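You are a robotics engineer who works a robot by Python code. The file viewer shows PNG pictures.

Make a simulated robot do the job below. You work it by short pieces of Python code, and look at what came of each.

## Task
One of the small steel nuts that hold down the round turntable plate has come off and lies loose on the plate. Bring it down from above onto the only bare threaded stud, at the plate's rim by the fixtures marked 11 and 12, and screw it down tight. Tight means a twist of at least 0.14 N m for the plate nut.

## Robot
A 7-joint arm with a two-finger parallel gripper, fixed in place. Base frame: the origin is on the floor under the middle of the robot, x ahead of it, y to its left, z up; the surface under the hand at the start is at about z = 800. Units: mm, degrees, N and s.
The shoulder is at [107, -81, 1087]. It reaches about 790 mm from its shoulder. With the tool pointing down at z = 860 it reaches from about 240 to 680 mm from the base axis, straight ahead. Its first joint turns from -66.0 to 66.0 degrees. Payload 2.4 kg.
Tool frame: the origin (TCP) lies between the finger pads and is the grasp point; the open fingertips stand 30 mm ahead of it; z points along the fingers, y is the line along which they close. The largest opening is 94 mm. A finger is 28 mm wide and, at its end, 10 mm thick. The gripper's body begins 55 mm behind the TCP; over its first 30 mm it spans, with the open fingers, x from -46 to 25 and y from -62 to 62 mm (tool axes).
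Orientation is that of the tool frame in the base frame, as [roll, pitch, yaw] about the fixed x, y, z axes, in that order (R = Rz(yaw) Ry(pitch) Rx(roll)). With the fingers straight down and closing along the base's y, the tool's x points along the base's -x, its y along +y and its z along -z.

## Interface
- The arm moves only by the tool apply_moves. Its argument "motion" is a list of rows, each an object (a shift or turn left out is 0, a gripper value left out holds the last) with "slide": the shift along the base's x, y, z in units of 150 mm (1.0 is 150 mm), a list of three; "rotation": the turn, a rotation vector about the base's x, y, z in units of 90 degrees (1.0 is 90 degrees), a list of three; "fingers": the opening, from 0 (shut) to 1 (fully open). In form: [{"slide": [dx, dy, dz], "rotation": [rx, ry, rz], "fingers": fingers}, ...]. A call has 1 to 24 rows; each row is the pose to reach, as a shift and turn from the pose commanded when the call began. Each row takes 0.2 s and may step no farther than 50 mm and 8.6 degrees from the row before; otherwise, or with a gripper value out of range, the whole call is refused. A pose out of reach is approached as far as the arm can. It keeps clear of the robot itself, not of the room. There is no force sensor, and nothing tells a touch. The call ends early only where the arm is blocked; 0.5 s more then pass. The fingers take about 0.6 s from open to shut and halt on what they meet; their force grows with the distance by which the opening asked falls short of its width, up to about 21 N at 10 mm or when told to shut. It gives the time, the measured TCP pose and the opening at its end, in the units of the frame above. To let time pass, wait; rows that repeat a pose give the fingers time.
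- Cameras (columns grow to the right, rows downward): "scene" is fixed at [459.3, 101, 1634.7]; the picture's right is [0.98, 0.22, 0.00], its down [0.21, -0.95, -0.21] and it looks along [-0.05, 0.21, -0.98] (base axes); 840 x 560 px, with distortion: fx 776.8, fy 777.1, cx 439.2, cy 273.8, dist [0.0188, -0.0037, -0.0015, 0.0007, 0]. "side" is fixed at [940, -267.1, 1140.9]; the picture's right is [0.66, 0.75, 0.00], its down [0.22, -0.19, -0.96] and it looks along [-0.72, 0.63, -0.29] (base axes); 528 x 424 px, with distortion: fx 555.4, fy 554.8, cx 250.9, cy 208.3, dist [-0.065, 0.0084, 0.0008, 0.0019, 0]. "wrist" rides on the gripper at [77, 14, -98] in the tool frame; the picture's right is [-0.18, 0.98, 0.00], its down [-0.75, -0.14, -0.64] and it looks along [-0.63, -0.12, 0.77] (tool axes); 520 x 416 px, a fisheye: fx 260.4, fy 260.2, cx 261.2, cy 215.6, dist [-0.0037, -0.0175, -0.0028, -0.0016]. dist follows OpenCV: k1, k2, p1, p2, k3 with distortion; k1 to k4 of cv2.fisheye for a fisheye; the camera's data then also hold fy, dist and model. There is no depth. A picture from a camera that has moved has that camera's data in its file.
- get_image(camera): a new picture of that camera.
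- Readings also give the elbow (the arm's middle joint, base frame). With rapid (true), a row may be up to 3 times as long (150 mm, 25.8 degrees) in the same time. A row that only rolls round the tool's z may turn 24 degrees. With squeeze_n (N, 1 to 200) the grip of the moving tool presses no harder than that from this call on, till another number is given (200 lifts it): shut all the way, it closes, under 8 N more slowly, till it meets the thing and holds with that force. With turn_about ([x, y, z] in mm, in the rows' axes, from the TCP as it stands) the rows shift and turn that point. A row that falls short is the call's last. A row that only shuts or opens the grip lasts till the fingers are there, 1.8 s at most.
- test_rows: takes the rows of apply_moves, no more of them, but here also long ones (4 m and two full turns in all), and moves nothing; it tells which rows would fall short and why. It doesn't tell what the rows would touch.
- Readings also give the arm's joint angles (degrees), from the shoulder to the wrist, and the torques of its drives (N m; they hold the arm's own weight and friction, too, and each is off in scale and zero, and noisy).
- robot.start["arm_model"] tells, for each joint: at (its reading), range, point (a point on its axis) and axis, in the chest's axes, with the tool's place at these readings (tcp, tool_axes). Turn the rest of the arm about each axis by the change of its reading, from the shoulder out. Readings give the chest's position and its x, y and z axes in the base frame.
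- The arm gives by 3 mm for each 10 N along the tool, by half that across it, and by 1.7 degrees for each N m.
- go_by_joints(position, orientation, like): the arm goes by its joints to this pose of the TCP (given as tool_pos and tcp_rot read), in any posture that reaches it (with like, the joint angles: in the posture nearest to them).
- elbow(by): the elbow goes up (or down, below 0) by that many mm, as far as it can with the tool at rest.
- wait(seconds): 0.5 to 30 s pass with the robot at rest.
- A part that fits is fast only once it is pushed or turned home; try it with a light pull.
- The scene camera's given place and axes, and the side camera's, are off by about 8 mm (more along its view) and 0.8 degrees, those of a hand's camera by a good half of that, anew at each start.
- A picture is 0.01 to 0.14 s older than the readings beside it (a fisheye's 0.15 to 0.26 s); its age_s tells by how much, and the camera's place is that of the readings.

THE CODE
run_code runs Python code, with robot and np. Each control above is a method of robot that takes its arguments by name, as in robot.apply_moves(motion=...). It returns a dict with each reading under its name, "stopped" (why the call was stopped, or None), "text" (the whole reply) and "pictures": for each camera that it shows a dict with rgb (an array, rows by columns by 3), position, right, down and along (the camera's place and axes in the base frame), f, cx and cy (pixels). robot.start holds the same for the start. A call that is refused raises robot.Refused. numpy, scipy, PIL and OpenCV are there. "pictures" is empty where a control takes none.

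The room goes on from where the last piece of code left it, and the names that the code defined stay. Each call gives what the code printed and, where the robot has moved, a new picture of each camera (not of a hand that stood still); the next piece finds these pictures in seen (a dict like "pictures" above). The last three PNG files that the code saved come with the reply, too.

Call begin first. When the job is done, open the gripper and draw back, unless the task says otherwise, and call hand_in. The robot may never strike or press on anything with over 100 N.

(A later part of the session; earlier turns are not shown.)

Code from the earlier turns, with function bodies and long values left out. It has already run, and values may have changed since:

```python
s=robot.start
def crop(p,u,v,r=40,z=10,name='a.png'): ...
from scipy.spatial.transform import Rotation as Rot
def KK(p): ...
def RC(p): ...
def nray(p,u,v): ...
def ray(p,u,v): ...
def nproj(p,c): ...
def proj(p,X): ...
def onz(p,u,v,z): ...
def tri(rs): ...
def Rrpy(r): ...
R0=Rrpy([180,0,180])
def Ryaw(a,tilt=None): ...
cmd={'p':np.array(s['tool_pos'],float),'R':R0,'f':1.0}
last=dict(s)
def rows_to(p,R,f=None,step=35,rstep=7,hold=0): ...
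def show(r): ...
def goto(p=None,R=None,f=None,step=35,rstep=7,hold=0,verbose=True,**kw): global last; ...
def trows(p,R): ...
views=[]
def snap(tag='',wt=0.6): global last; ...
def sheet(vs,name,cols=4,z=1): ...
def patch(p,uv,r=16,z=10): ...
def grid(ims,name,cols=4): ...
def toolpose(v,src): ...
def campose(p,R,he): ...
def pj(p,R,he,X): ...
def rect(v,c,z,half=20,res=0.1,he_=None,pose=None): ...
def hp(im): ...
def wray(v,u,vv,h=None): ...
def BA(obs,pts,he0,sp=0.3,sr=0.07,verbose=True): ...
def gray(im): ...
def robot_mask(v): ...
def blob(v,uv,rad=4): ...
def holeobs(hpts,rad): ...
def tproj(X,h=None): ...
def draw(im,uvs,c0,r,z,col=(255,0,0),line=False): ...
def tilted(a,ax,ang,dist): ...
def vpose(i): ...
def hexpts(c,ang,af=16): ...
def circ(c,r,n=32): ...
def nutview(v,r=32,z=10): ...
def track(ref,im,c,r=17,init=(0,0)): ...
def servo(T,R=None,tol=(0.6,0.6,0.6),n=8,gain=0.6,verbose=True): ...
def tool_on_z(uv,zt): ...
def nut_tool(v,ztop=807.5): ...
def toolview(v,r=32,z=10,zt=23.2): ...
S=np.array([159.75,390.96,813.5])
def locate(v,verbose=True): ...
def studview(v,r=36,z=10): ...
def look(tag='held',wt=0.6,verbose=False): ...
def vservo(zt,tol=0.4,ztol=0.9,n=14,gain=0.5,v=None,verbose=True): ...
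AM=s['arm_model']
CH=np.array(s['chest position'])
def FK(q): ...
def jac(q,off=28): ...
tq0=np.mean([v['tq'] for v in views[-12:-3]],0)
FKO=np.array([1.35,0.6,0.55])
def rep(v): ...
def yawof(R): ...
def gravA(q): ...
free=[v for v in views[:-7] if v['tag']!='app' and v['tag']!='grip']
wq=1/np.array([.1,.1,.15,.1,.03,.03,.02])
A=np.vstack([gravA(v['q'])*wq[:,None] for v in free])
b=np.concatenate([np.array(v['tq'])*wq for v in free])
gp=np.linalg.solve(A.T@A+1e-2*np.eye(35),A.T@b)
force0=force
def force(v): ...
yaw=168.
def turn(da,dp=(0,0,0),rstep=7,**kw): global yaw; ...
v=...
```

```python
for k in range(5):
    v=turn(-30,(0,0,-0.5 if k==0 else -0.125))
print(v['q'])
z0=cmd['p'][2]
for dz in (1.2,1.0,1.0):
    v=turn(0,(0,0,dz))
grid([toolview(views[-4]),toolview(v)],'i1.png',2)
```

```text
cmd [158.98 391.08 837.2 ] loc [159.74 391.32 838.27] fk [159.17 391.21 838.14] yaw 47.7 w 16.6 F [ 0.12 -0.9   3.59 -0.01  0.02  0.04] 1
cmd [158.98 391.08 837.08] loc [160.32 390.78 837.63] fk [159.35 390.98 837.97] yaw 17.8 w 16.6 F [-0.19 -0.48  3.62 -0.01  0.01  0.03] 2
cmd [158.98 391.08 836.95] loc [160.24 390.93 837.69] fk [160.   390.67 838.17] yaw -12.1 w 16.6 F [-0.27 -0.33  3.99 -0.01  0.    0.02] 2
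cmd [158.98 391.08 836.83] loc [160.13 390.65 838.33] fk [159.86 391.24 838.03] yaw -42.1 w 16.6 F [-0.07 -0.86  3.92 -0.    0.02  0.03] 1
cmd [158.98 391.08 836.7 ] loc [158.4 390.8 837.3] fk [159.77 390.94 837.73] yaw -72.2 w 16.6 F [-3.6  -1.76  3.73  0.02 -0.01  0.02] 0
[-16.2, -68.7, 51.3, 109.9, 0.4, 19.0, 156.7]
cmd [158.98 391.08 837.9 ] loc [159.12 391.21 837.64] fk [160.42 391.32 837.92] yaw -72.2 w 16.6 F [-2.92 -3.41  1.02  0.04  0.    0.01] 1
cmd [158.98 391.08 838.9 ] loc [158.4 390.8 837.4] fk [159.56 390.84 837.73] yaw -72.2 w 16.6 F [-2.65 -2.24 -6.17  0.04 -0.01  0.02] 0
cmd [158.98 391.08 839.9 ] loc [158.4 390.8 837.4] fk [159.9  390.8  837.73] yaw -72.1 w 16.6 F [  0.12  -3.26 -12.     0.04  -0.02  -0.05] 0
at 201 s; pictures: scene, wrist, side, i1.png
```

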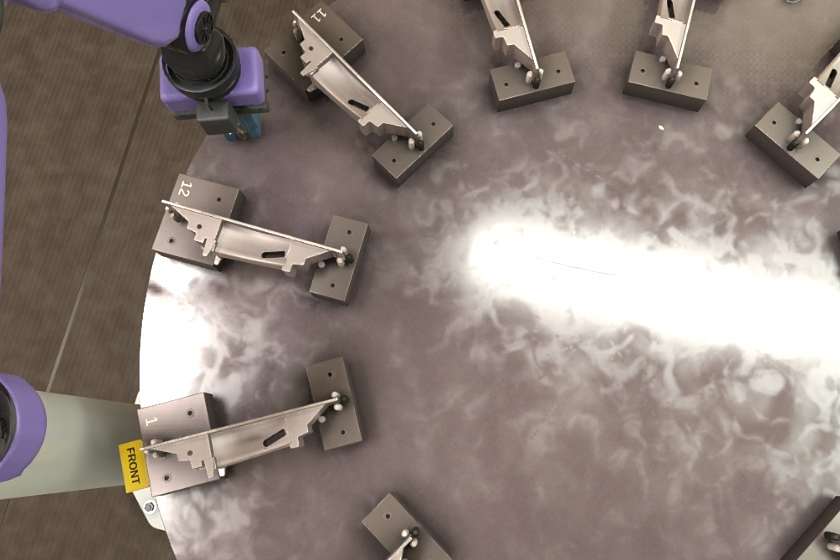

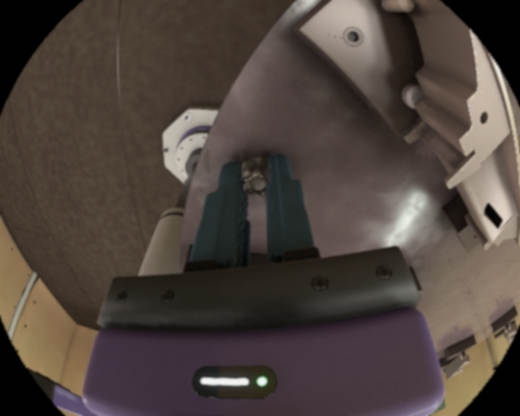

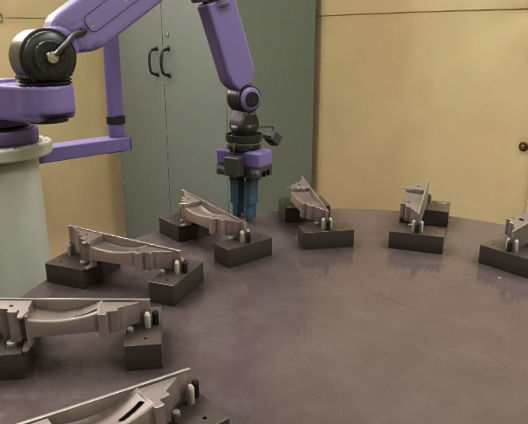

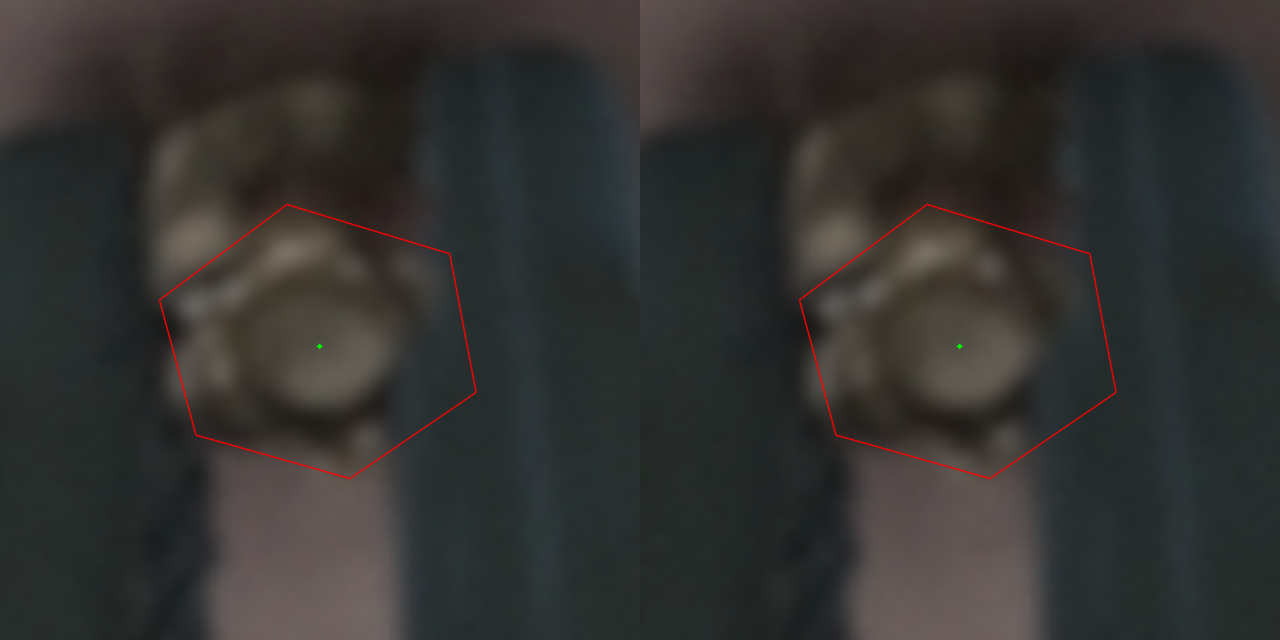

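```python
v=turn(0,(-0.3,-0.2,-2.2))
goto(f=0.34,hold=2,verbose=False);v=look();rep(v)
ims=[toolview(v)]
for k in range(2):
    v=turn(150,(0.15,0,0),rstep=8)
print(v['q'],last['text'])
ims.append(toolview(v));grid(ims,'i2.png',2)
```

```text
cmd [158.68 390.88 837.7 ] loc [158.4 390.8 837.4] fk [159.9  390.8  837.73] yaw -72.1 w 16.6 F [-0.04 -5.29 -1.36  0.04 -0.03 -0.03] 0
cmd [158.68 390.88 837.7 ] loc [158.9 391.5 838.3] fk [158.75 391.53 838.15] yaw -72.1 w 32.4 F [-0.04  0.14 -0.28 -0.    0.    0.  ] 0
cmd [158.83 390.88 837.7 ] loc [159.73 391.52 838.79] fk [160.52 390.65 838.34] yaw 77.8 w 32.4 F [ 0.05  0.15 -0.22 -0.01  0.03  0.03] 2
cmd [158.98 390.88 837.7 ] loc [161.53 389.88 837.97] fk [160.48 390.75 837.76] yaw 227.9 w 32.4 F [ 0.03  0.09  0.01 -0.01  0.03  0.04] 1
[-5.5, -80.4, 53.4, 103.5, 0.0, 23.3, -141.8] clock: 213.1
tool_pos: [160.8, 390.1, 838.3]
tcp_rot: [179.9, 0.3, 47.9]
width: 32.4
joint angles: [-5.5, -80.4, 53.4, 103.5, 0.0, 23.3, -141.8]
joint torques: [0.26, 0.29, -11.34, -2.71, 0.01, -0.01, 0.04]
elbow: [150.5, 261.8, 1275.0]
chest position: [-1.2, -0.5, 1119.7]
chest axes: [[1.0, 0.0, 0.0], [0.0, 1.0, 0.0], [0.0, 0.0, 1.0]]
at 213 s; pictures: scene, wrist, side, i2.png
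```

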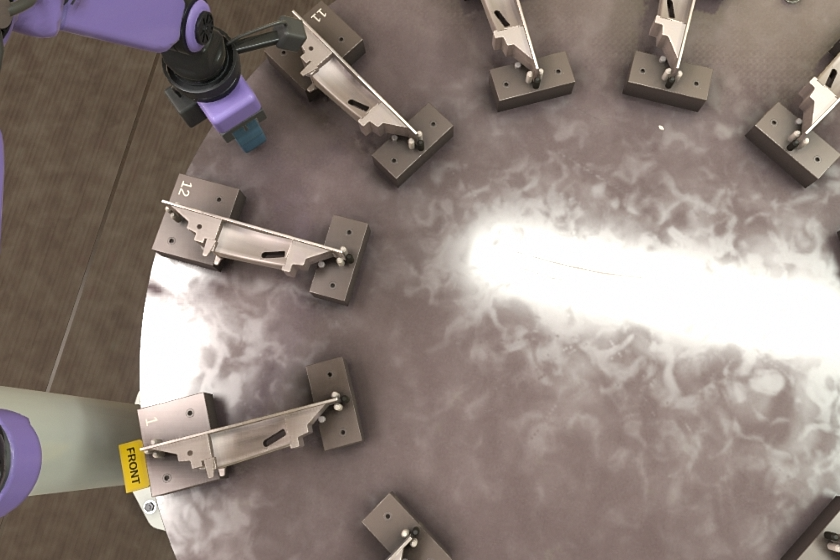

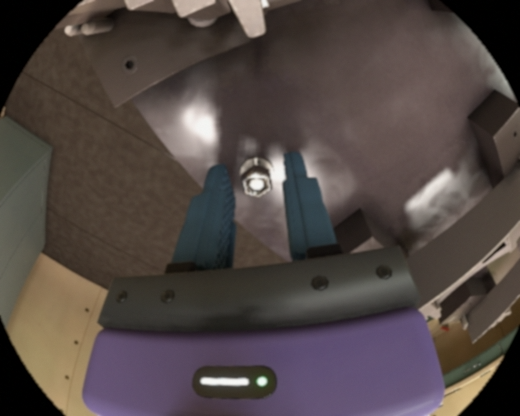

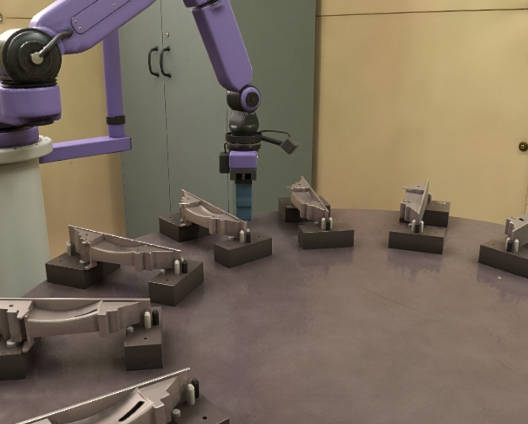

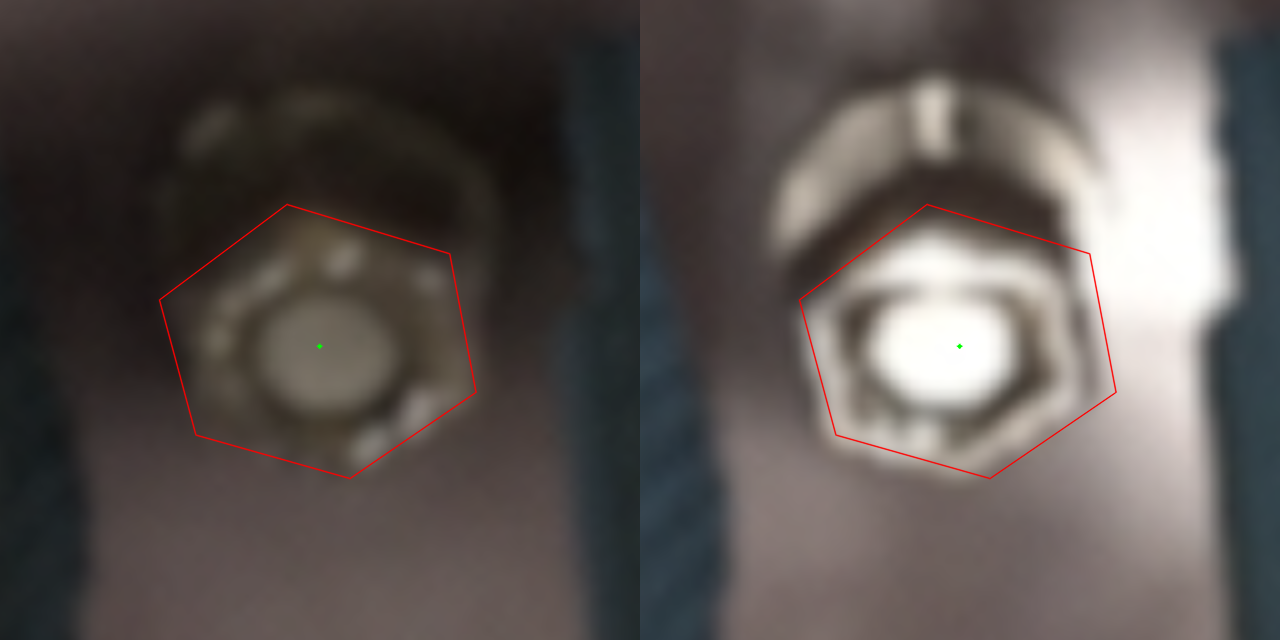

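```python
def est(v):
    f=FK(v['q'])[0]+FKO
    return (f+v['lp'])/2 if v['nob']<2 else 0.3*f+0.7*v['lp']
def center(zt,tol=0.55,n=8):
    v=look()
    for k in range(n):
        e=np.array([159.7,390.9,zt])-est(v)
        if np.hypot(*e[:2])<tol and abs(e[2])<0.5: break
        goto(cmd['p']+0.55*e,verbose=False);v=look()
    print('centred',k,end=' ');rep(v);return v
def grip():
    goto(f=0.0,hold=1,squeeze_n=6,verbose=False);robot.wait(seconds=0.5)
    goto(f=0.0,hold=2,squeeze_n=200,verbose=False);v=look();print('grip',end=' ');rep(v);return v
def stroke(total=300,d=30,fz=1.5,lim=0.11):
    v=views[-1]
    for k in range(int(round(total/d))):
        F=force(v)
        dp=np.clip([0.04*F[0],0.04*F[1],0.07*(F[2]-fz)],-0.4,0.4)+[0,0,-1.5*d/360]
        v=turn(-d,dp)
        if force(v)[5]>lim or last['stopped'] or v['w']>17.1: print('RESISTS',v['tq'],v['q']);return v,True
    return v,False
v=center(837.9);v=grip()
v,hit=stroke()
grid([toolview(v)],'i3.png',1)
```

```text
centred 5 cmd [159.31 391.3  837.74] loc [159.91 390.9  837.15] fk [158.43 391.01 837.76] yaw 227.7 w 32.4 F [ 0.02  0.09  0.1  -0.01 -0.02 -0.02] 1
grip cmd [159.31 391.3  837.74] loc [160.61 390.23 837.56] fk [159.7  390.52 837.74] yaw 227.8 w 16.2 F [ 0.08  0.08  0.51 -0.03 -0.01 -0.02] 1
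cmd [159.31 391.3  837.55] loc [159.66 391.   837.55] fk [159.14 390.8  837.51] yaw 198.1 w 16.2 F [-3.59 -1.85  3.85 -0.   -0.01 -0.01] 2
cmd [159.17 391.23 837.59] loc [159.69 391.04 837.53] fk [159.25 391.17 837.48] yaw 167.8 w 16.2 F [-2.88 -0.53  0.16  0.01  0.02  0.02] 2
cmd [159.05 391.2  837.37] loc [160.1 391.8 836.4] fk [159.99 391.18 837.48] yaw 137.9 w 16.2 F [-0.61  2.97  3.58 -0.04  0.02  0.01] 0
cmd [159.03 391.32 837.39] loc [160.73 391.55 836.79] fk [159.88 391.38 837.48] yaw 108.0 w 16.2 F [-0.98  3.08  3.71 -0.04  0.03  0.03] 1
cmd [158.99 391.45 837.42] loc [159.19 391.79 836.82] fk [159.67 391.65 837.49] yaw 77.9 w 16.2 F [-2.88  0.7  -3.55  0.01  0.02  0.01] 2
cmd [158.88 391.47 836.94] loc [160.8  391.2  836.36] fk [159.78 390.95 837.06] yaw 47.6 w 16.2 F [-3.18 -0.16  0.03 -0.01 -0.01  0.02] 1
cmd [158.75 391.47 836.71] loc [160.55 390.84 836.38] fk [160.53 391.03 836.89] yaw 18.0 w 16.2 F [-0.01  0.53  0.21  0.01 -0.02 -0.04] 1
cmd [158.75 391.49 836.5 ] loc [160.58 390.83 836.58] fk [159.97 390.94 836.75] yaw -12.2 w 16.2 F [-0.33 -1.15  3.67  0.   -0.    0.02] 2
cmd [158.74 391.44 836.53] loc [160.79 390.62 836.28] fk [159.65 390.43 836.72] yaw -42.1 w 16.2 F [ 3.59 -1.98  0.27 -0.01 -0.01  0.03] 1
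cmd [158.88 391.36 836.31] loc [159.51 390.93 835.69] fk [159.76 390.4  836.61] yaw -72.0 w 16.2 F [-0.1   0.11  0.07 -0.02 -0.01 -0.04] 1
at 242 s; pictures: scene, wrist, side, i3.png
```

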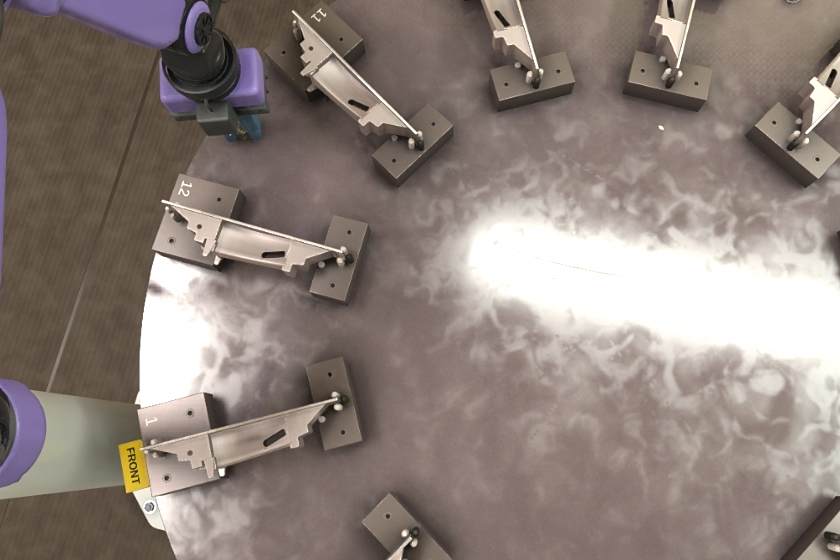

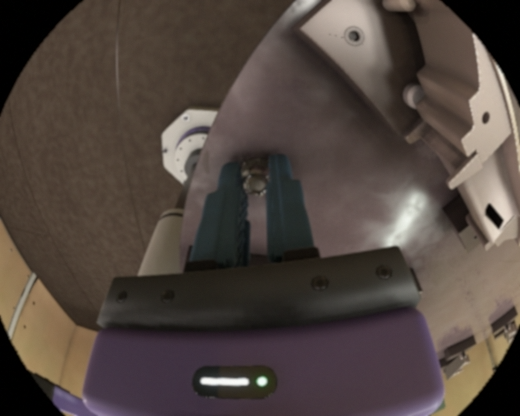

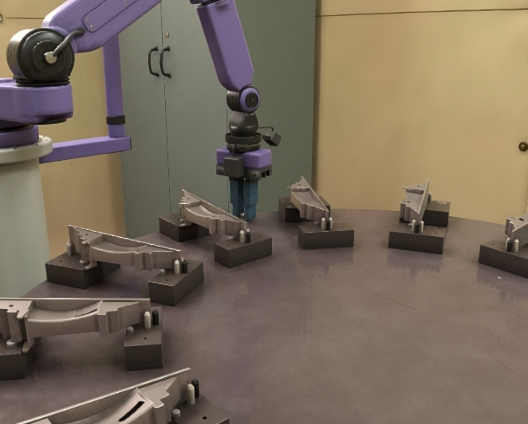

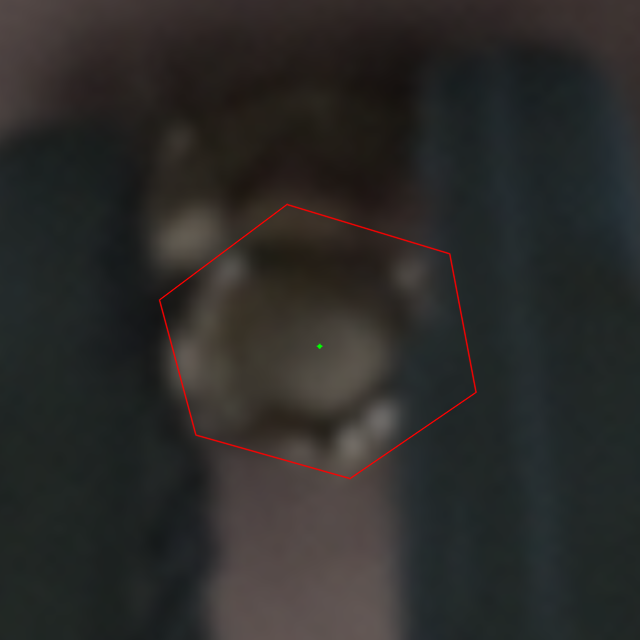

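```python
total=540
def rewind(zt,back=300):
    goto(f=0.34,hold=2,verbose=False);robot.wait(seconds=0.5)
    global yaw
    for k in range(2):
        yaw+=back/2
        goto(cmd['p'],Ryaw(yaw),rstep=8,verbose=False)
    goto([159.0,391.2,zt-0.2],verbose=False)
    return center(zt)
ims=[]
for it in range(2):
    zn=838.75-1.5*total/360
    v=rewind(zn+0.5);ims.append(toolview(v))
    v=grip()
    y0=yaw;v,hit=stroke();total+=y0-yaw
    print('total',total)
    if hit: break
grid(ims,'i4.png',2)
```

```text
centred 5 cmd [158.73 391.78 836.94] loc [160.16 390.33 836.19] fk [159.47 390.91 837.07] yaw 228.1 w 32.5 F [ 0.12  0.17 -0.3  -0.02  0.01 -0.01] 1
grip cmd [158.73 391.78 836.94] loc [160.12 390.3  836.19] fk [159.47 390.91 837.07] yaw 228.1 w 16.4 F [ 0.05  0.06  0.12 -0.    0.02 -0.01] 1
cmd [158.73 391.78 836.72] loc [159.38 390.86 836.55] fk [159.3  390.96 836.62] yaw 197.9 w 16.4 F [-2.06 -5.5   1.43 -0.01 -0.01 -0.  ] 2
cmd [158.65 391.56 836.59] loc [159.27 390.98 836.45] fk [159.51 391.75 837.07] yaw 168.1 w 16.4 F [-0.36  0.13  0.4  -0.01 -0.02 -0.08] 2
cmd [158.63 391.57 836.38] loc [159.9 390.9 835.4] fk [159.03 392.17 836.61] yaw 137.9 w 16.4 F [ 0.87 -3.27  0.58 -0.01 -0.    0.03] 0
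cmd [158.67 391.43 836.19] loc [158.78 391.22 836.65] fk [159.67 391.19 836.4 ] yaw 107.9 w 16.4 F [ 3.39 -0.03 -0.3  -0.02  0.01  0.05] 1
cmd [158.8  391.43 835.94] loc [158.84 392.   836.56] fk [159.86 391.79 836.61] yaw 77.8 w 16.4 F [ 2.58  3.91  3.25 -0.07  0.03  0.05] 2
cmd [158.9  391.59 835.94] loc [159.58 391.93 836.82] fk [159.91 391.27 836.2 ] yaw 47.6 w 16.4 F [ 2.82  1.13  3.9  -0.03  0.03  0.04] 1
cmd [159.02 391.63 835.98] loc [160.34 391.47 835.96] fk [159.82 391.2  835.82] yaw 17.6 w 16.4 F [ 0.32  0.86  4.53 -0.02  0.01  0.03] 1
cmd [159.03 391.67 836.07] loc [160.72 390.77 835.93] fk [159.48 391.08 835.69] yaw -12.4 w 16.4 F [ 3.37 -1.2   1.35  0.01 -0.02  0.02] 1
cmd [159.16 391.62 835.94] loc [160.72 390.65 835.92] fk [159.96 390.71 835.87] yaw -42.3 w 16.4 F [ 0.81 -2.67  0.94  0.02 -0.    0.02] 1
cmd [159.2  391.51 835.77] loc [159.3 390.9 834.7] fk [160.04 390.99 835.98] yaw -72.5 w 16.4 F [ 1.26 -5.44  5.24 -0.01 -0.02  0.  ] 0
total 840.0
centred 0 cmd [159.   391.2  835.55] loc [160.  390.4 836.1] fk [159.97 390.64 835.97] yaw 228.0 w 32.2 F [ 0.18 -0.08 -0.11  0.    0.03  0.01] 0
grip cmd [159.   391.2  835.55] loc [160.72 390.38 835.77] fk [159.74 391.5  836.42] yaw 228.0 w 16.3 F [-3.11 -0.71  0.41  0.01  0.02 -0.03] 1
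cmd [158.88 391.17 835.35] loc [160.04 390.94 835.84] fk [159.62 390.91 836.18] yaw 197.8 w 16.3 F [-3.08 -0.83 -0.    0.01 -0.02 -0.01] 2
cmd [158.75 391.14 835.12] loc [159.89 390.87 835.76] fk [159.47 391.04 835.75] yaw 167.9 w 16.3 F [-0.21  0.17 -0.25 -0.01  0.02 -0.03] 2
cmd [158.74 391.15 834.87] loc [159.8 390.4 835.8] fk [159.78 391.24 835.74] yaw 137.7 w 16.3 F [-0.32 -0.78  3.32 -0.01  0.01  0.02] 0
cmd [158.73 391.11 834.87] loc [159.66 390.74 835.61] fk [160.09 391.38 835.76] yaw 107.9 w 16.3 F [ 0.45 -0.01  0.01 -0.02 -0.02 -0.04] 1
cmd [158.75 391.11 834.64] loc [160.06 390.47 835.18] fk [159.72 391.03 835.54] yaw 78.1 w 16.3 F [ 0.04  0.09 -0.01 -0.01 -0.02 -0.03] 1
cmd [158.75 391.12 834.41] loc [160.46 390.87 834.5 ] fk [159.45 391.71 835.78] yaw 47.8 w 16.3 F [ 0.05 -0.44  3.53 -0.02  0.    0.02] 1
cmd [158.75 391.1  834.43] loc [160.53 390.62 834.4 ] fk [159.59 391.06 835.21] yaw 17.7 w 16.3 F [ 0.14 -2.55  4.38  0.03 -0.    0.02] 1
cmd [158.76 391.   834.51] loc [160.01 390.65 834.99] fk [159.39 391.19 835.41] yaw -12.1 w 16.3 F [ 5.18  1.56  0.08 -0.05  0.07  0.04] 1
cmd [158.97 391.06 834.28] loc [160.4  390.88 834.7 ] fk [159.55 390.76 834.86] yaw -41.9 w 16.3 F [ 0.08  0.1   0.04 -0.01 -0.   -0.03] 1
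cmd [158.97 391.06 834.05] loc [159.7 390.7 834.5] fk [159.67 390.93 834.77] yaw -72.1 w 16.3 F [-2.95  0.25  0.01 -0.    0.01  0.01] 0
total 1140.0
at 314 s; pictures: scene, wrist, side, i4.png
```

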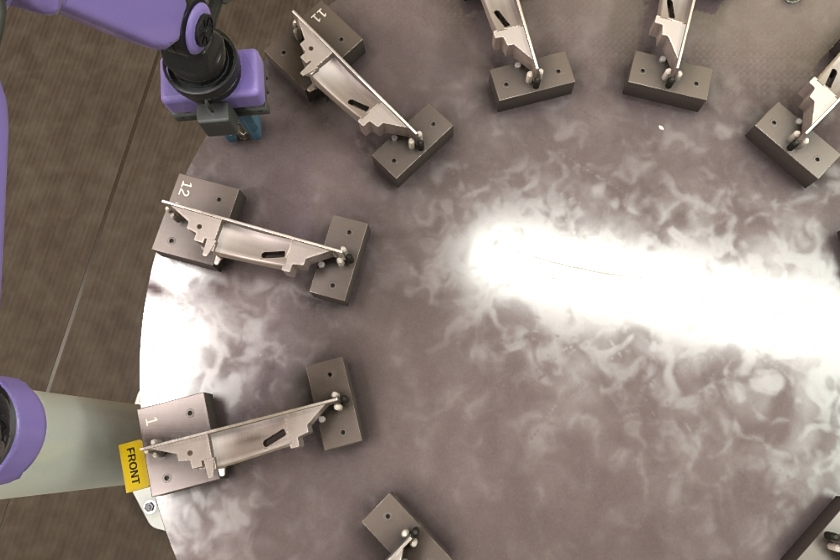

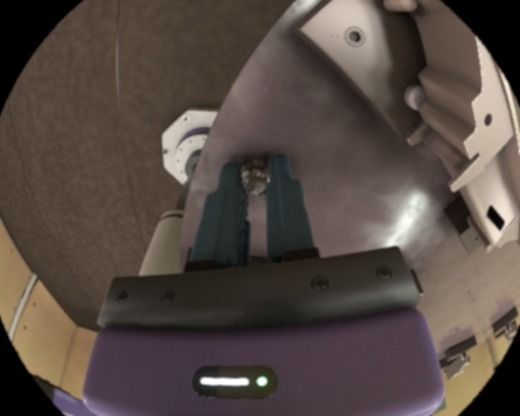

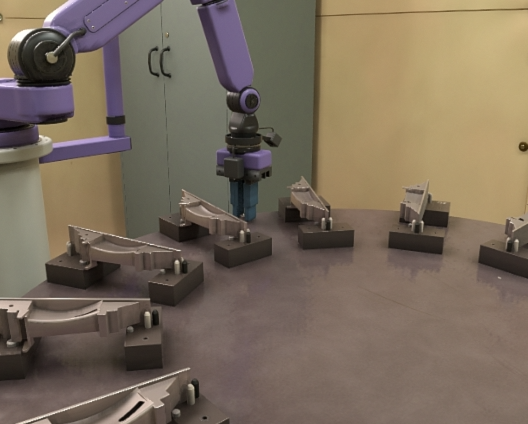

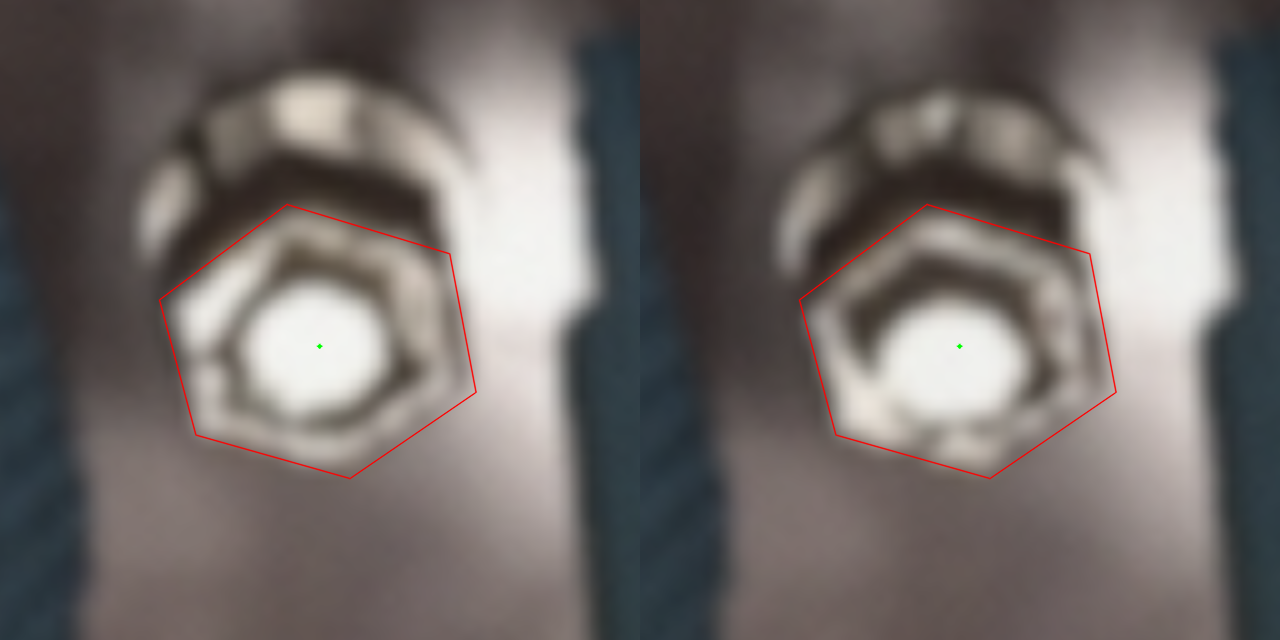

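```python
def rep(v): print('z',round(cmd['p'][2],1),'est',est(v),'yaw',round(yawof(v['R']),1),'lag',round(yawof(v['R'])-yaw,1),'w',v['w'],'F',force(v),'t7',v['tq'][6])
zn=838.75-1.5*total/360
v=rewind(zn+0.5);ims=[toolview(v)]
v=grip()
y0=yaw;v,hit=stroke(300,10);total+=y0-yaw
print('total',total,hit);ims.append(toolview(v))
grid(ims,'i5.png',2)
```

```text
centred 4 z 834.6 est [160.19 391.03 834.61] yaw 228.0 lag 0.0 w 32.6 F [ 0.19  0.09 -0.08 -0.    0.01 -0.01] t7 -0.02
grip z 834.6 est [160.49 390.95 834.59] yaw 228.1 lag 0.1 w 16.5 F [-0.87  3.47 -0.5  -0.03 -0.01 -0.03] t7 -0.05
z 834.4 est [160.33 390.91 834.28] yaw 218.0 lag -0.0 w 16.5 F [ 0.04  0.56  0.33 -0.01 -0.   -0.01] t7 -0.02
z 834.3 est [160.32 391.   834.04] yaw 207.7 lag -0.3 w 16.5 F [-2.88 -0.36  0.3   0.01  0.    0.03] t7 0.02
z 834.2 est [160.31 390.96 833.94] yaw 197.9 lag -0.1 w 16.5 F [-0.25  0.2  -0.22 -0.01 -0.02 -0.02] t7 -0.04
z 834.0 est [160.11 391.04 834.  ] yaw 188.0 lag -0.0 w 16.5 F [-0.36  0.11  0.03 -0.01 -0.   -0.03] t7 -0.04
z 833.9 est [160.24 390.99 833.88] yaw 177.8 lag -0.2 w 16.5 F [ 0.76 -3.11  0.42  0.03  0.    0.03] t7 0.02
z 833.8 est [160.13 390.79 833.77] yaw 167.8 lag -0.2 w 16.5 F [ 1.16 -3.48  0.38  0.03 -0.    0.02] t7 0.01
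z 833.6 est [159.86 390.98 833.75] yaw 157.8 lag -0.2 w 16.5 F [ 0.07 -0.34  0.01 -0.01 -0.02 -0.03] t7 -0.05
z 833.5 est [160.18 391.01 834.35] yaw 148.1 lag 0.1 w 16.5 F [-0.15  0.13 -0.09 -0.01 -0.   -0.02] t7 -0.03
z 833.3 est [160.3  391.18 834.45] yaw 138.0 lag 0.0 w 16.5 F [ 0.46 -3.05  3.65  0.02 -0.07 -0.01] t7 -0.06
z 833.4 est [159.99 391.05 834.4 ] yaw 127.9 lag -0.1 w 16.5 F [ 1.16 -2.84  0.34  0.02 -0.05  0.  ] t7 -0.03
z 833.3 est [160.03 391.23 834.4 ] yaw 117.7 lag -0.3 w 16.5 F [ 4.08 -2.79  0.62  0.    0.01  0.03] t7 0.02
z 833.2 est [160.25 391.03 833.91] yaw 108.1 lag 0.1 w 16.5 F [-2.57 -1.62  0.17  0.01  0.02  0.02] t7 0.02
z 833.1 est [159.87 390.78 833.69] yaw 97.7 lag -0.3 w 16.5 F [-3.01 -0.78 -3.33  0.03 -0.02  0.01] t7 -0.01
z 832.7 est [159.89 390.9  833.75] yaw 87.9 lag -0.1 w 16.5 F [-0.06 -0.18 -0.17 -0.   -0.02 -0.02] t7 -0.04
z 832.5 est [159.39 390.48 833.76] yaw 77.9 lag -0.1 w 16.5 F [ 0.02 -0.82  3.   -0.01  0.    0.02] t7 0.01
z 832.6 est [159.27 391.41 833.65] yaw 67.7 lag -0.3 w 16.5 F [ 2.84  0.66  0.29 -0.01 -0.    0.02] t7 0.01
z 832.5 est [159.63 390.91 833.26] yaw 58.0 lag 0.0 w 16.5 F [-0.1   3.14  3.76 -0.04  0.04  0.01] t7 0.02
z 832.6 est [159.63 391.07 833.7 ] yaw 47.9 lag -0.1 w 16.5 F [ 0.63  0.92  3.89 -0.    0.01  0.03] t7 0.02
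z 832.7 est [159.43 390.96 833.53] yaw 37.8 lag -0.2 w 16.5 F [ 0.43  1.04  4.24 -0.02  0.02  0.02] t7 0.02
z 832.9 est [159.4  390.95 833.33] yaw 28.0 lag 0.0 w 16.5 F [-2.93  0.28  0.64  0.01  0.01  0.02] t7 0.01
z 832.8 est [159.59 390.87 833.15] yaw 18.2 lag 0.2 w 16.5 F [-0.3   0.38  0.18  0.    0.02 -0.01] t7 -0.01
z 832.6 est [159.81 390.82 833.19] yaw 8.3 lag 0.3 w 16.5 F [ 0.13  0.24 -0.07 -0.01 -0.01 -0.  ] t7 -0.02
z 832.5 est [159.96 390.72 833.06] yaw -1.8 lag 0.2 w 16.5 F [-0.64  3.1  -0.39 -0.02  0.01  0.02] t7 0.01
z 832.3 est [159.36 390.85 833.68] yaw -12.1 lag -0.1 w 16.5 F [-0.41  0.25  3.74  0.    0.02  0.02] t7 0.02
z 832.4 est [159.3  390.77 833.63] yaw -22.1 lag -0.1 w 16.5 F [-0.03  3.26 -0.26 -0.03  0.01  0.02] t7 0.01
z 832.3 est [159.56 390.61 833.65] yaw -31.9 lag 0.1 w 16.5 F [-0.46  3.42 -0.56 -0.03  0.    0.01] t7 0.0
z 832.1 est [159.56 391.08 833.53] yaw -42.2 lag -0.2 w 16.5 F [-2.64 -2.39  4.48  0.02  0.    0.01] t7 0.0
z 832.2 est [158.72 391.29 832.76] yaw -52.1 lag -0.1 w 16.5 F [ 0.1   1.19  3.9  -0.    0.02  0.15] t7 0.15
RESISTS [0.53, 0.4, -9.11, -1.4, 0.13, 0.23, 0.15] [-15.0, -70.2, 52.4, 109.0, 0.1, 18.7, 137.1]
total 1420.0 True
at 371 s; pictures: scene, wrist, side, i5.png
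```

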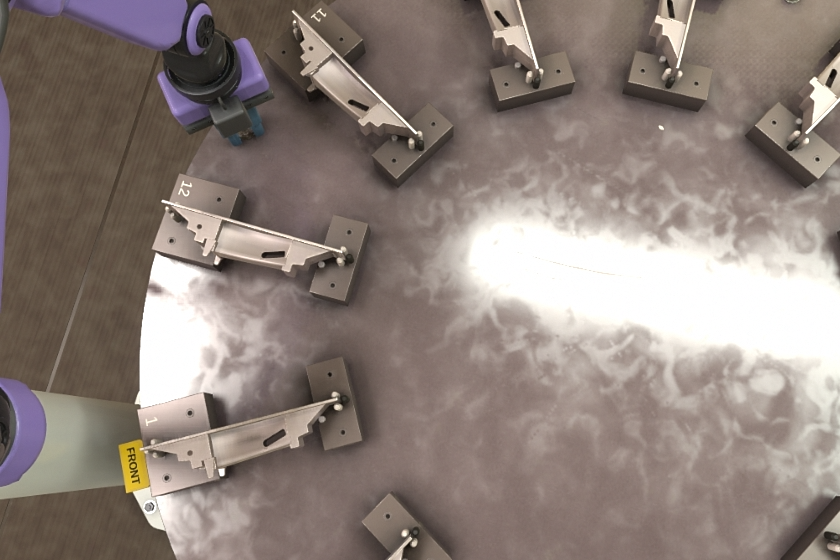

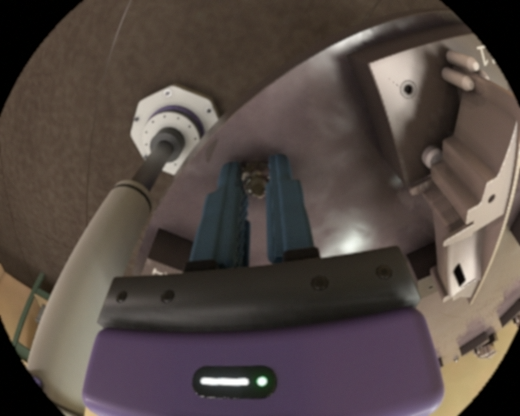

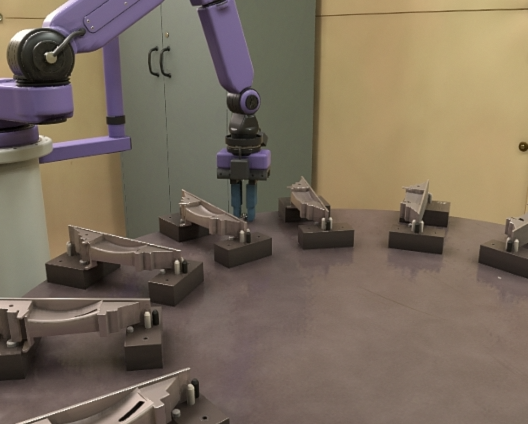

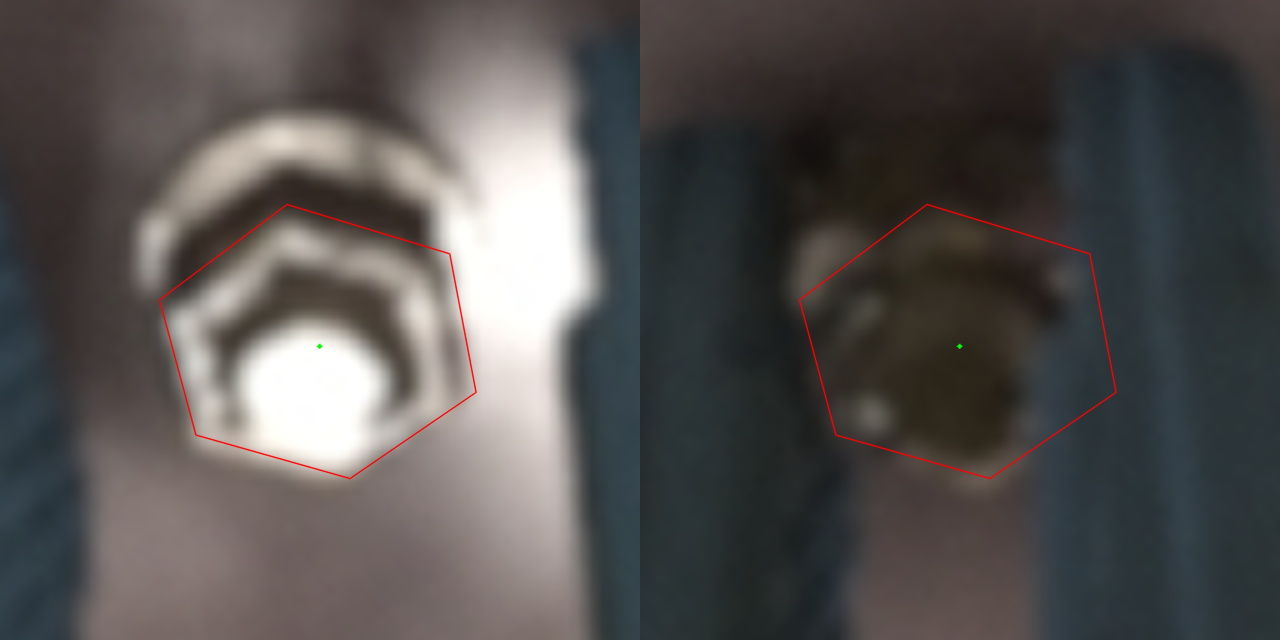

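```python
v=turn(0,(0,0,0.6))
for k in range(8):
    v=turn(-1.5)
    ts=[robot.wait(seconds=0.5)['joint torques'][6] for i in range(3)]
    print('   t7',ts,'q7',v['q'][6])
    if np.mean(ts)>0.25 or v['w']>17.0: break
grid([toolview(v)],'i6.png',1)
```

```text
z 832.8 est [158.66 391.34 832.76] yaw -52.0 lag 0.0 w 16.5 F [ 0.08  0.95  0.05 -0.01 -0.    0.05] t7 0.03
z 832.8 est [159.47 391.21 833.28] yaw -53.3 lag 0.2 w 16.5 F [-2.63  0.58 -7.57  0.03  0.03  0.13] t7 0.13
   t7 [0.14, 0.13, 0.14] q7 138.1
z 832.8 est [159.41 391.2  833.18] yaw -54.8 lag 0.2 w 16.5 F [  0.05   0.77 -12.62   0.04   0.03   0.18] t7 0.19
   t7 [0.17, 0.18, 0.16] q7 139.6
z 832.8 est [159.33 391.07 833.12] yaw -56.2 lag 0.3 w 16.5 F [  0.23   0.23 -12.98   0.02   0.02   0.19] t7 0.19
   t7 [0.22, 0.23, 0.17] q7 141.1
z 832.8 est [159.65 391.   833.11] yaw -57.7 lag 0.3 w 16.5 F [  0.23   0.26 -13.07  -0.04   0.07   0.23] t7 0.25
   t7 [0.28, 0.26, 0.18] q7 142.7
z 832.8 est [159.32 391.31 833.08] yaw -59.2 lag 0.3 w 16.5 F [-2.67 -0.92 -9.14  0.11  0.05  0.22] t7 0.24
   t7 [0.19, 0.14, 0.15] q7 143.7
z 832.8 est [159.19 391.55 833.2 ] yaw -60.5 lag 0.5 w 16.5 F [-0.01 -3.45 -8.89  0.03 -0.06  0.22] t7 0.18
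   t7 [0.18, 0.23, 0.21] q7 145.2
z 832.8 est [159.37 391.38 833.36] yaw -62.3 lag 0.2 w 16.5 F [-0.19 -0.83 -8.87  0.04  0.09  0.26] t7 0.3
   t7 [0.18, 0.22, 0.26] q7 147.5
z 832.8 est [159.05 391.31 833.35] yaw -63.5 lag 0.5 w 16.5 F [ 0.79 -3.32 -8.56  0.13 -0.1   0.26] t7 0.2
   t7 [0.25, 0.26, 0.23] q7 149.0
at 393 s; pictures: scene, wrist, side, i6.png
```

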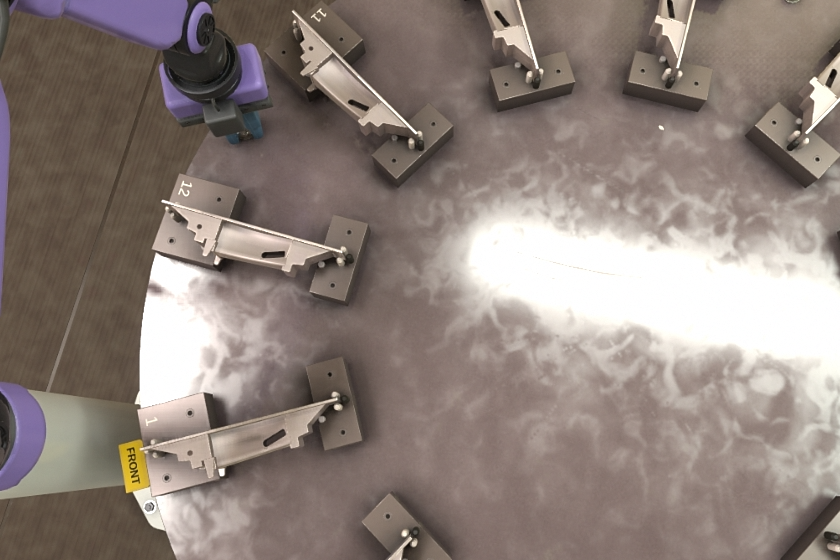

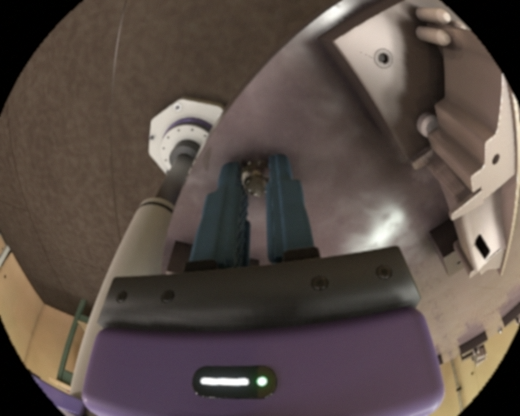

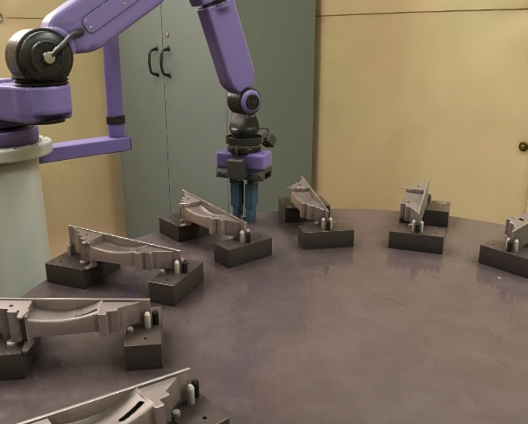

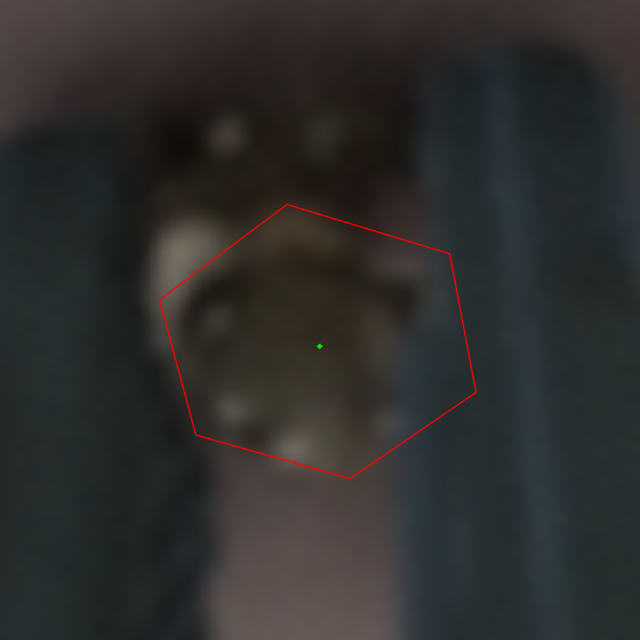

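```python
v=turn(0.4,(0,0,-0.5))
goto(f=0.40,hold=2,verbose=False);v=look();rep(v)
yawrel=yaw
v=turn(0,(0,0,3))
vv=[v]
for k in range(5):
    v=turn(60,rstep=8);vv.append(v)
def rectn(v,z=809.0): return rect(v,S,z,16,0.08,pose=(est(v),v['lR']))
ims=[rectn(v) for v in vv]
grid(ims,'j1.png',3)
grid([toolview(v,z=7) for v in vv],'j2.png',3)
```

```text
z 832.3 est [159.55 391.15 833.26] yaw -63.4 lag 0.2 w 16.5 F [ 0.67 -3.86 -8.12 -0.   -0.04  0.12] t7 0.09
z 832.3 est [159.88 392.04 832.26] yaw -63.4 lag 0.2 w 37.3 F [ 0.07 -0.01 -0.08 -0.01  0.    0.  ] t7 -0.01
z 835.3 est [160.18 390.92 835.4 ] yaw -63.4 lag 0.2 w 37.3 F [ 0.1  -0.02 -0.05 -0.   -0.01 -0.  ] t7 -0.02
z 835.3 est [159.67 391.59 835.94] yaw -3.6 lag -0.0 w 37.3 F [-0.02  0.07 -0.05 -0.01  0.01  0.01] t7 0.0
z 835.3 est [159.79 391.41 835.26] yaw 56.2 lag -0.2 w 37.3 F [ 0.04  0.23  0.06 -0.02  0.03  0.02] t7 0.02
z 835.3 est [159.94 391.49 835.84] yaw 116.6 lag 0.2 w 37.3 F [ 0.04  0.08  0.18 -0.    0.02  0.03] t7 0.03
z 835.3 est [160.31 391.18 835.58] yaw 176.5 lag 0.1 w 37.3 F [-0.06  0.07  0.05 -0.    0.03  0.03] t7 0.03
z 835.3 est [160.72 389.95 834.96] yaw 236.2 lag -0.2 w 37.3 F [-0.07  0.03  0.4   0.01  0.02  0.05] t7 0.05
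at 411 s; pictures: scene, wrist, side, j1.png, j2.png
```

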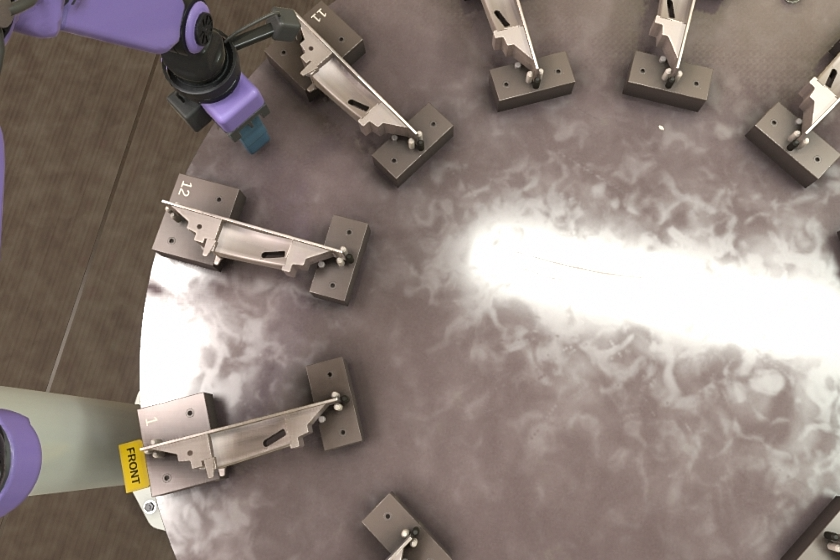

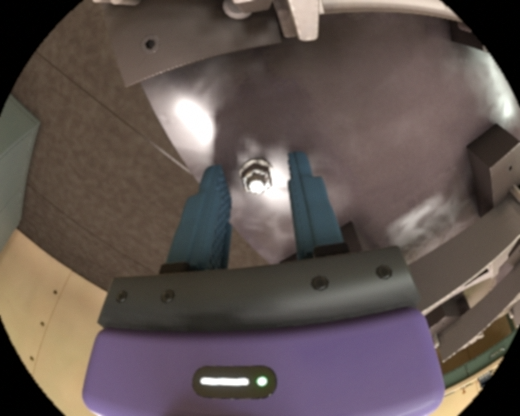

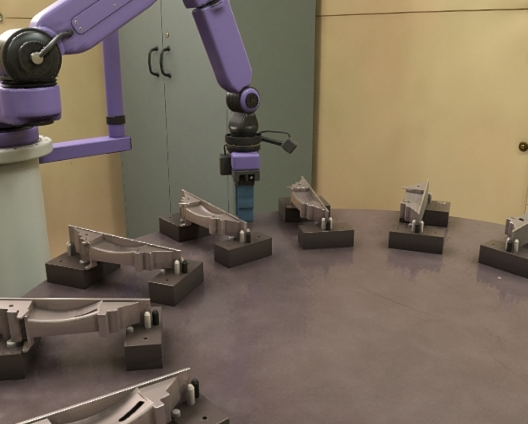

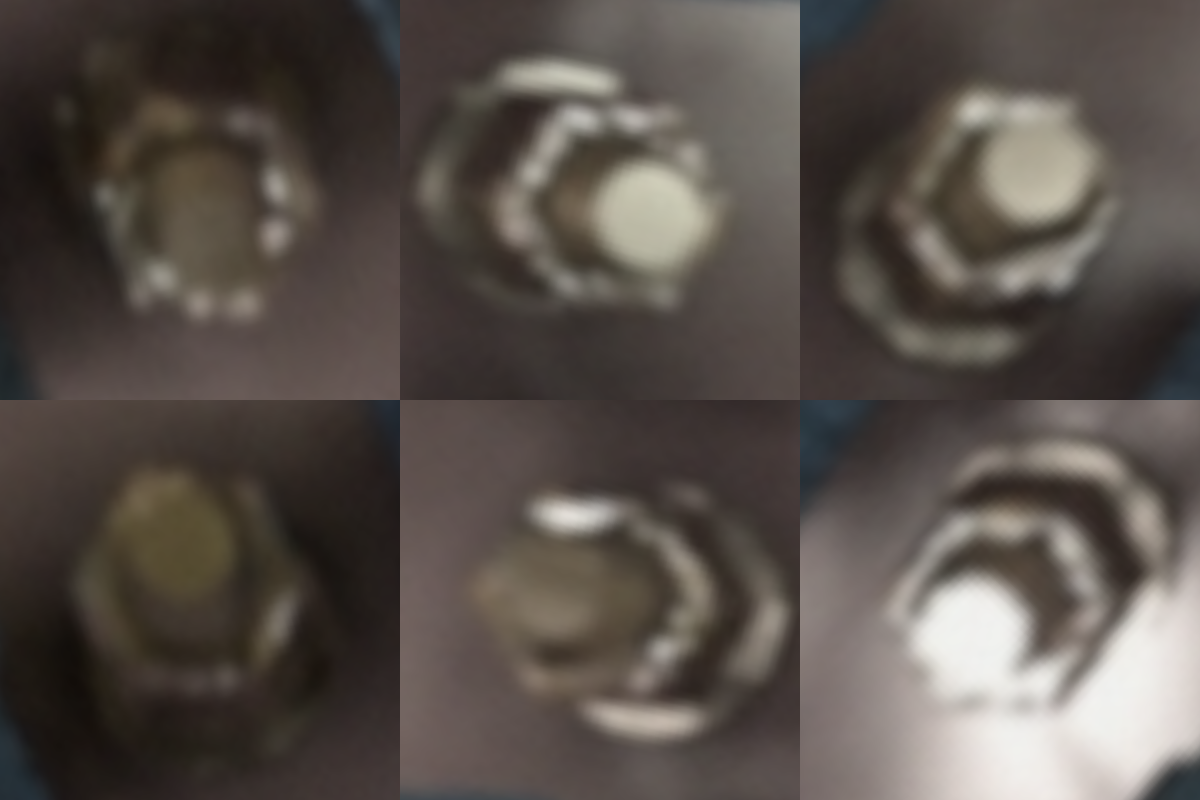

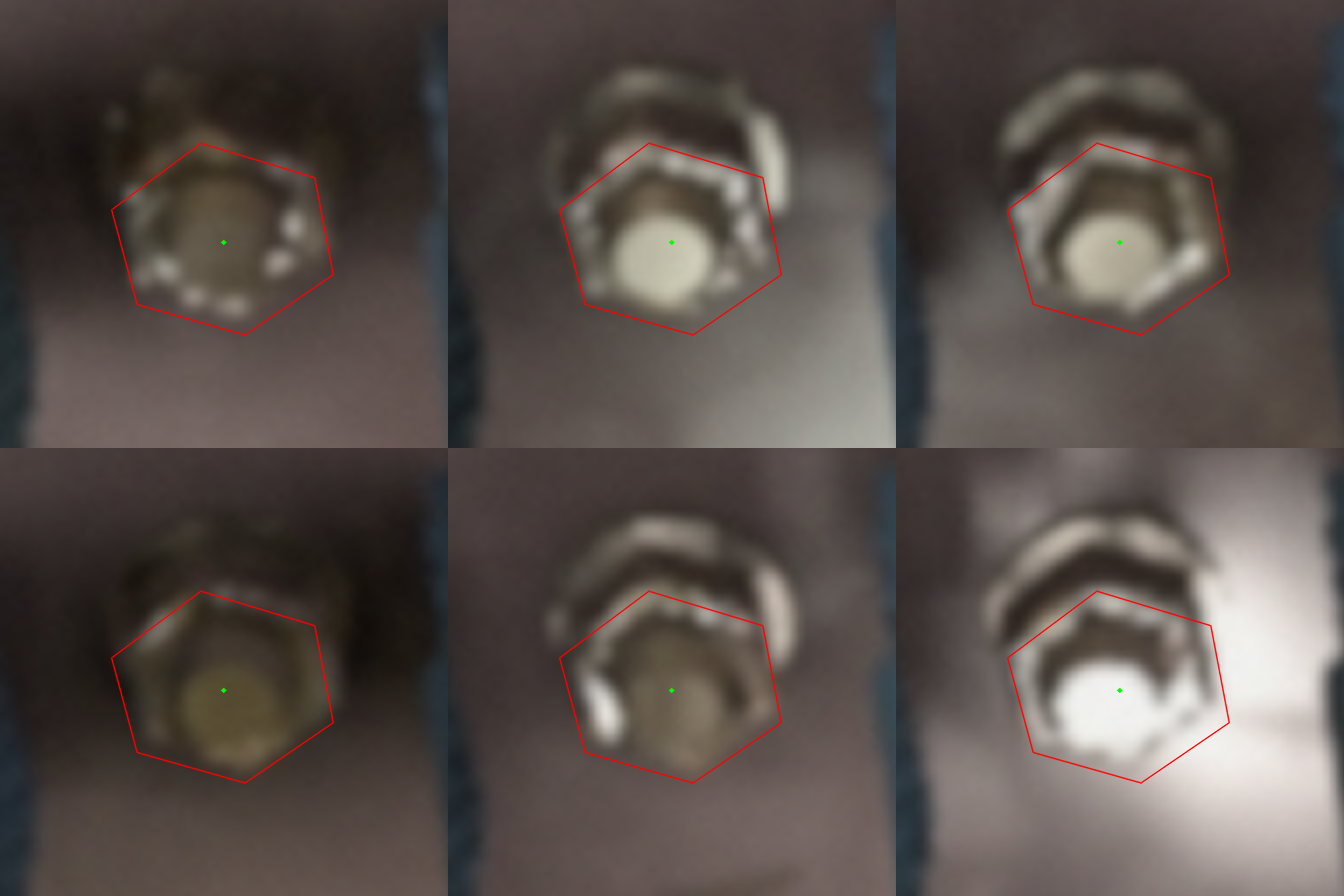

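```python
v=turn(-59.6,(0,0,-0.6),rstep=8)
goto(f=0.33,hold=1,verbose=False)
v=center(834.7,tol=0.5,n=10);vb=v
v=grip()
def t7avg(n=5): return np.array([robot.wait(seconds=0.5)['joint torques'][6] for i in range(n)])
print(t7avg())
for k in range(10):
    v=turn(-0.6)
    ts=t7avg();print('   t7',ts,round(ts.mean(),3),'q7',v['q'][6])
    if ts.mean()>0.25 or v['w']>17.1: break
grid([toolview(vb),toolview(v)],'j3.png',2)
```

```text
z 834.7 est [160.46 391.96 835.1 ] yaw 176.8 lag -0.0 w 37.3 F [-0.09  0.03  0.21 -0.   -0.03 -0.03] t7 -0.06
centred 1 z 834.5 est [159.82 390.72 835.08] yaw 176.8 lag -0.0 w 31.5 F [-0.02 -0.06  0.25  0.01 -0.   -0.02] t7 -0.03
grip z 834.5 est [159.78 390.91 835.15] yaw 177.0 lag 0.2 w 16.2 F [-0.35  3.78 -0.54 -0.01  0.02  0.03] t7 0.03
[0.02 0.04 0.03 0.02 0.05]
z 834.5 est [159.94 391.   835.25] yaw 176.8 lag 0.6 w 16.2 F [-0.23  3.8  -0.19 -0.    0.08  0.22] t7 0.25
   t7 [0.18 0.2  0.18 0.19 0.18] 0.186 q7 -90.6
z 834.5 est [159.69 390.86 835.14] yaw 176.2 lag 0.6 w 16.2 F [-0.28  3.69 -0.04  0.12  0.07  0.29] t7 0.32
   t7 [0.3  0.28 0.29 0.18 0.23] 0.256 q7 -90.0
at 429 s; pictures: scene, wrist, side, j3.png
```

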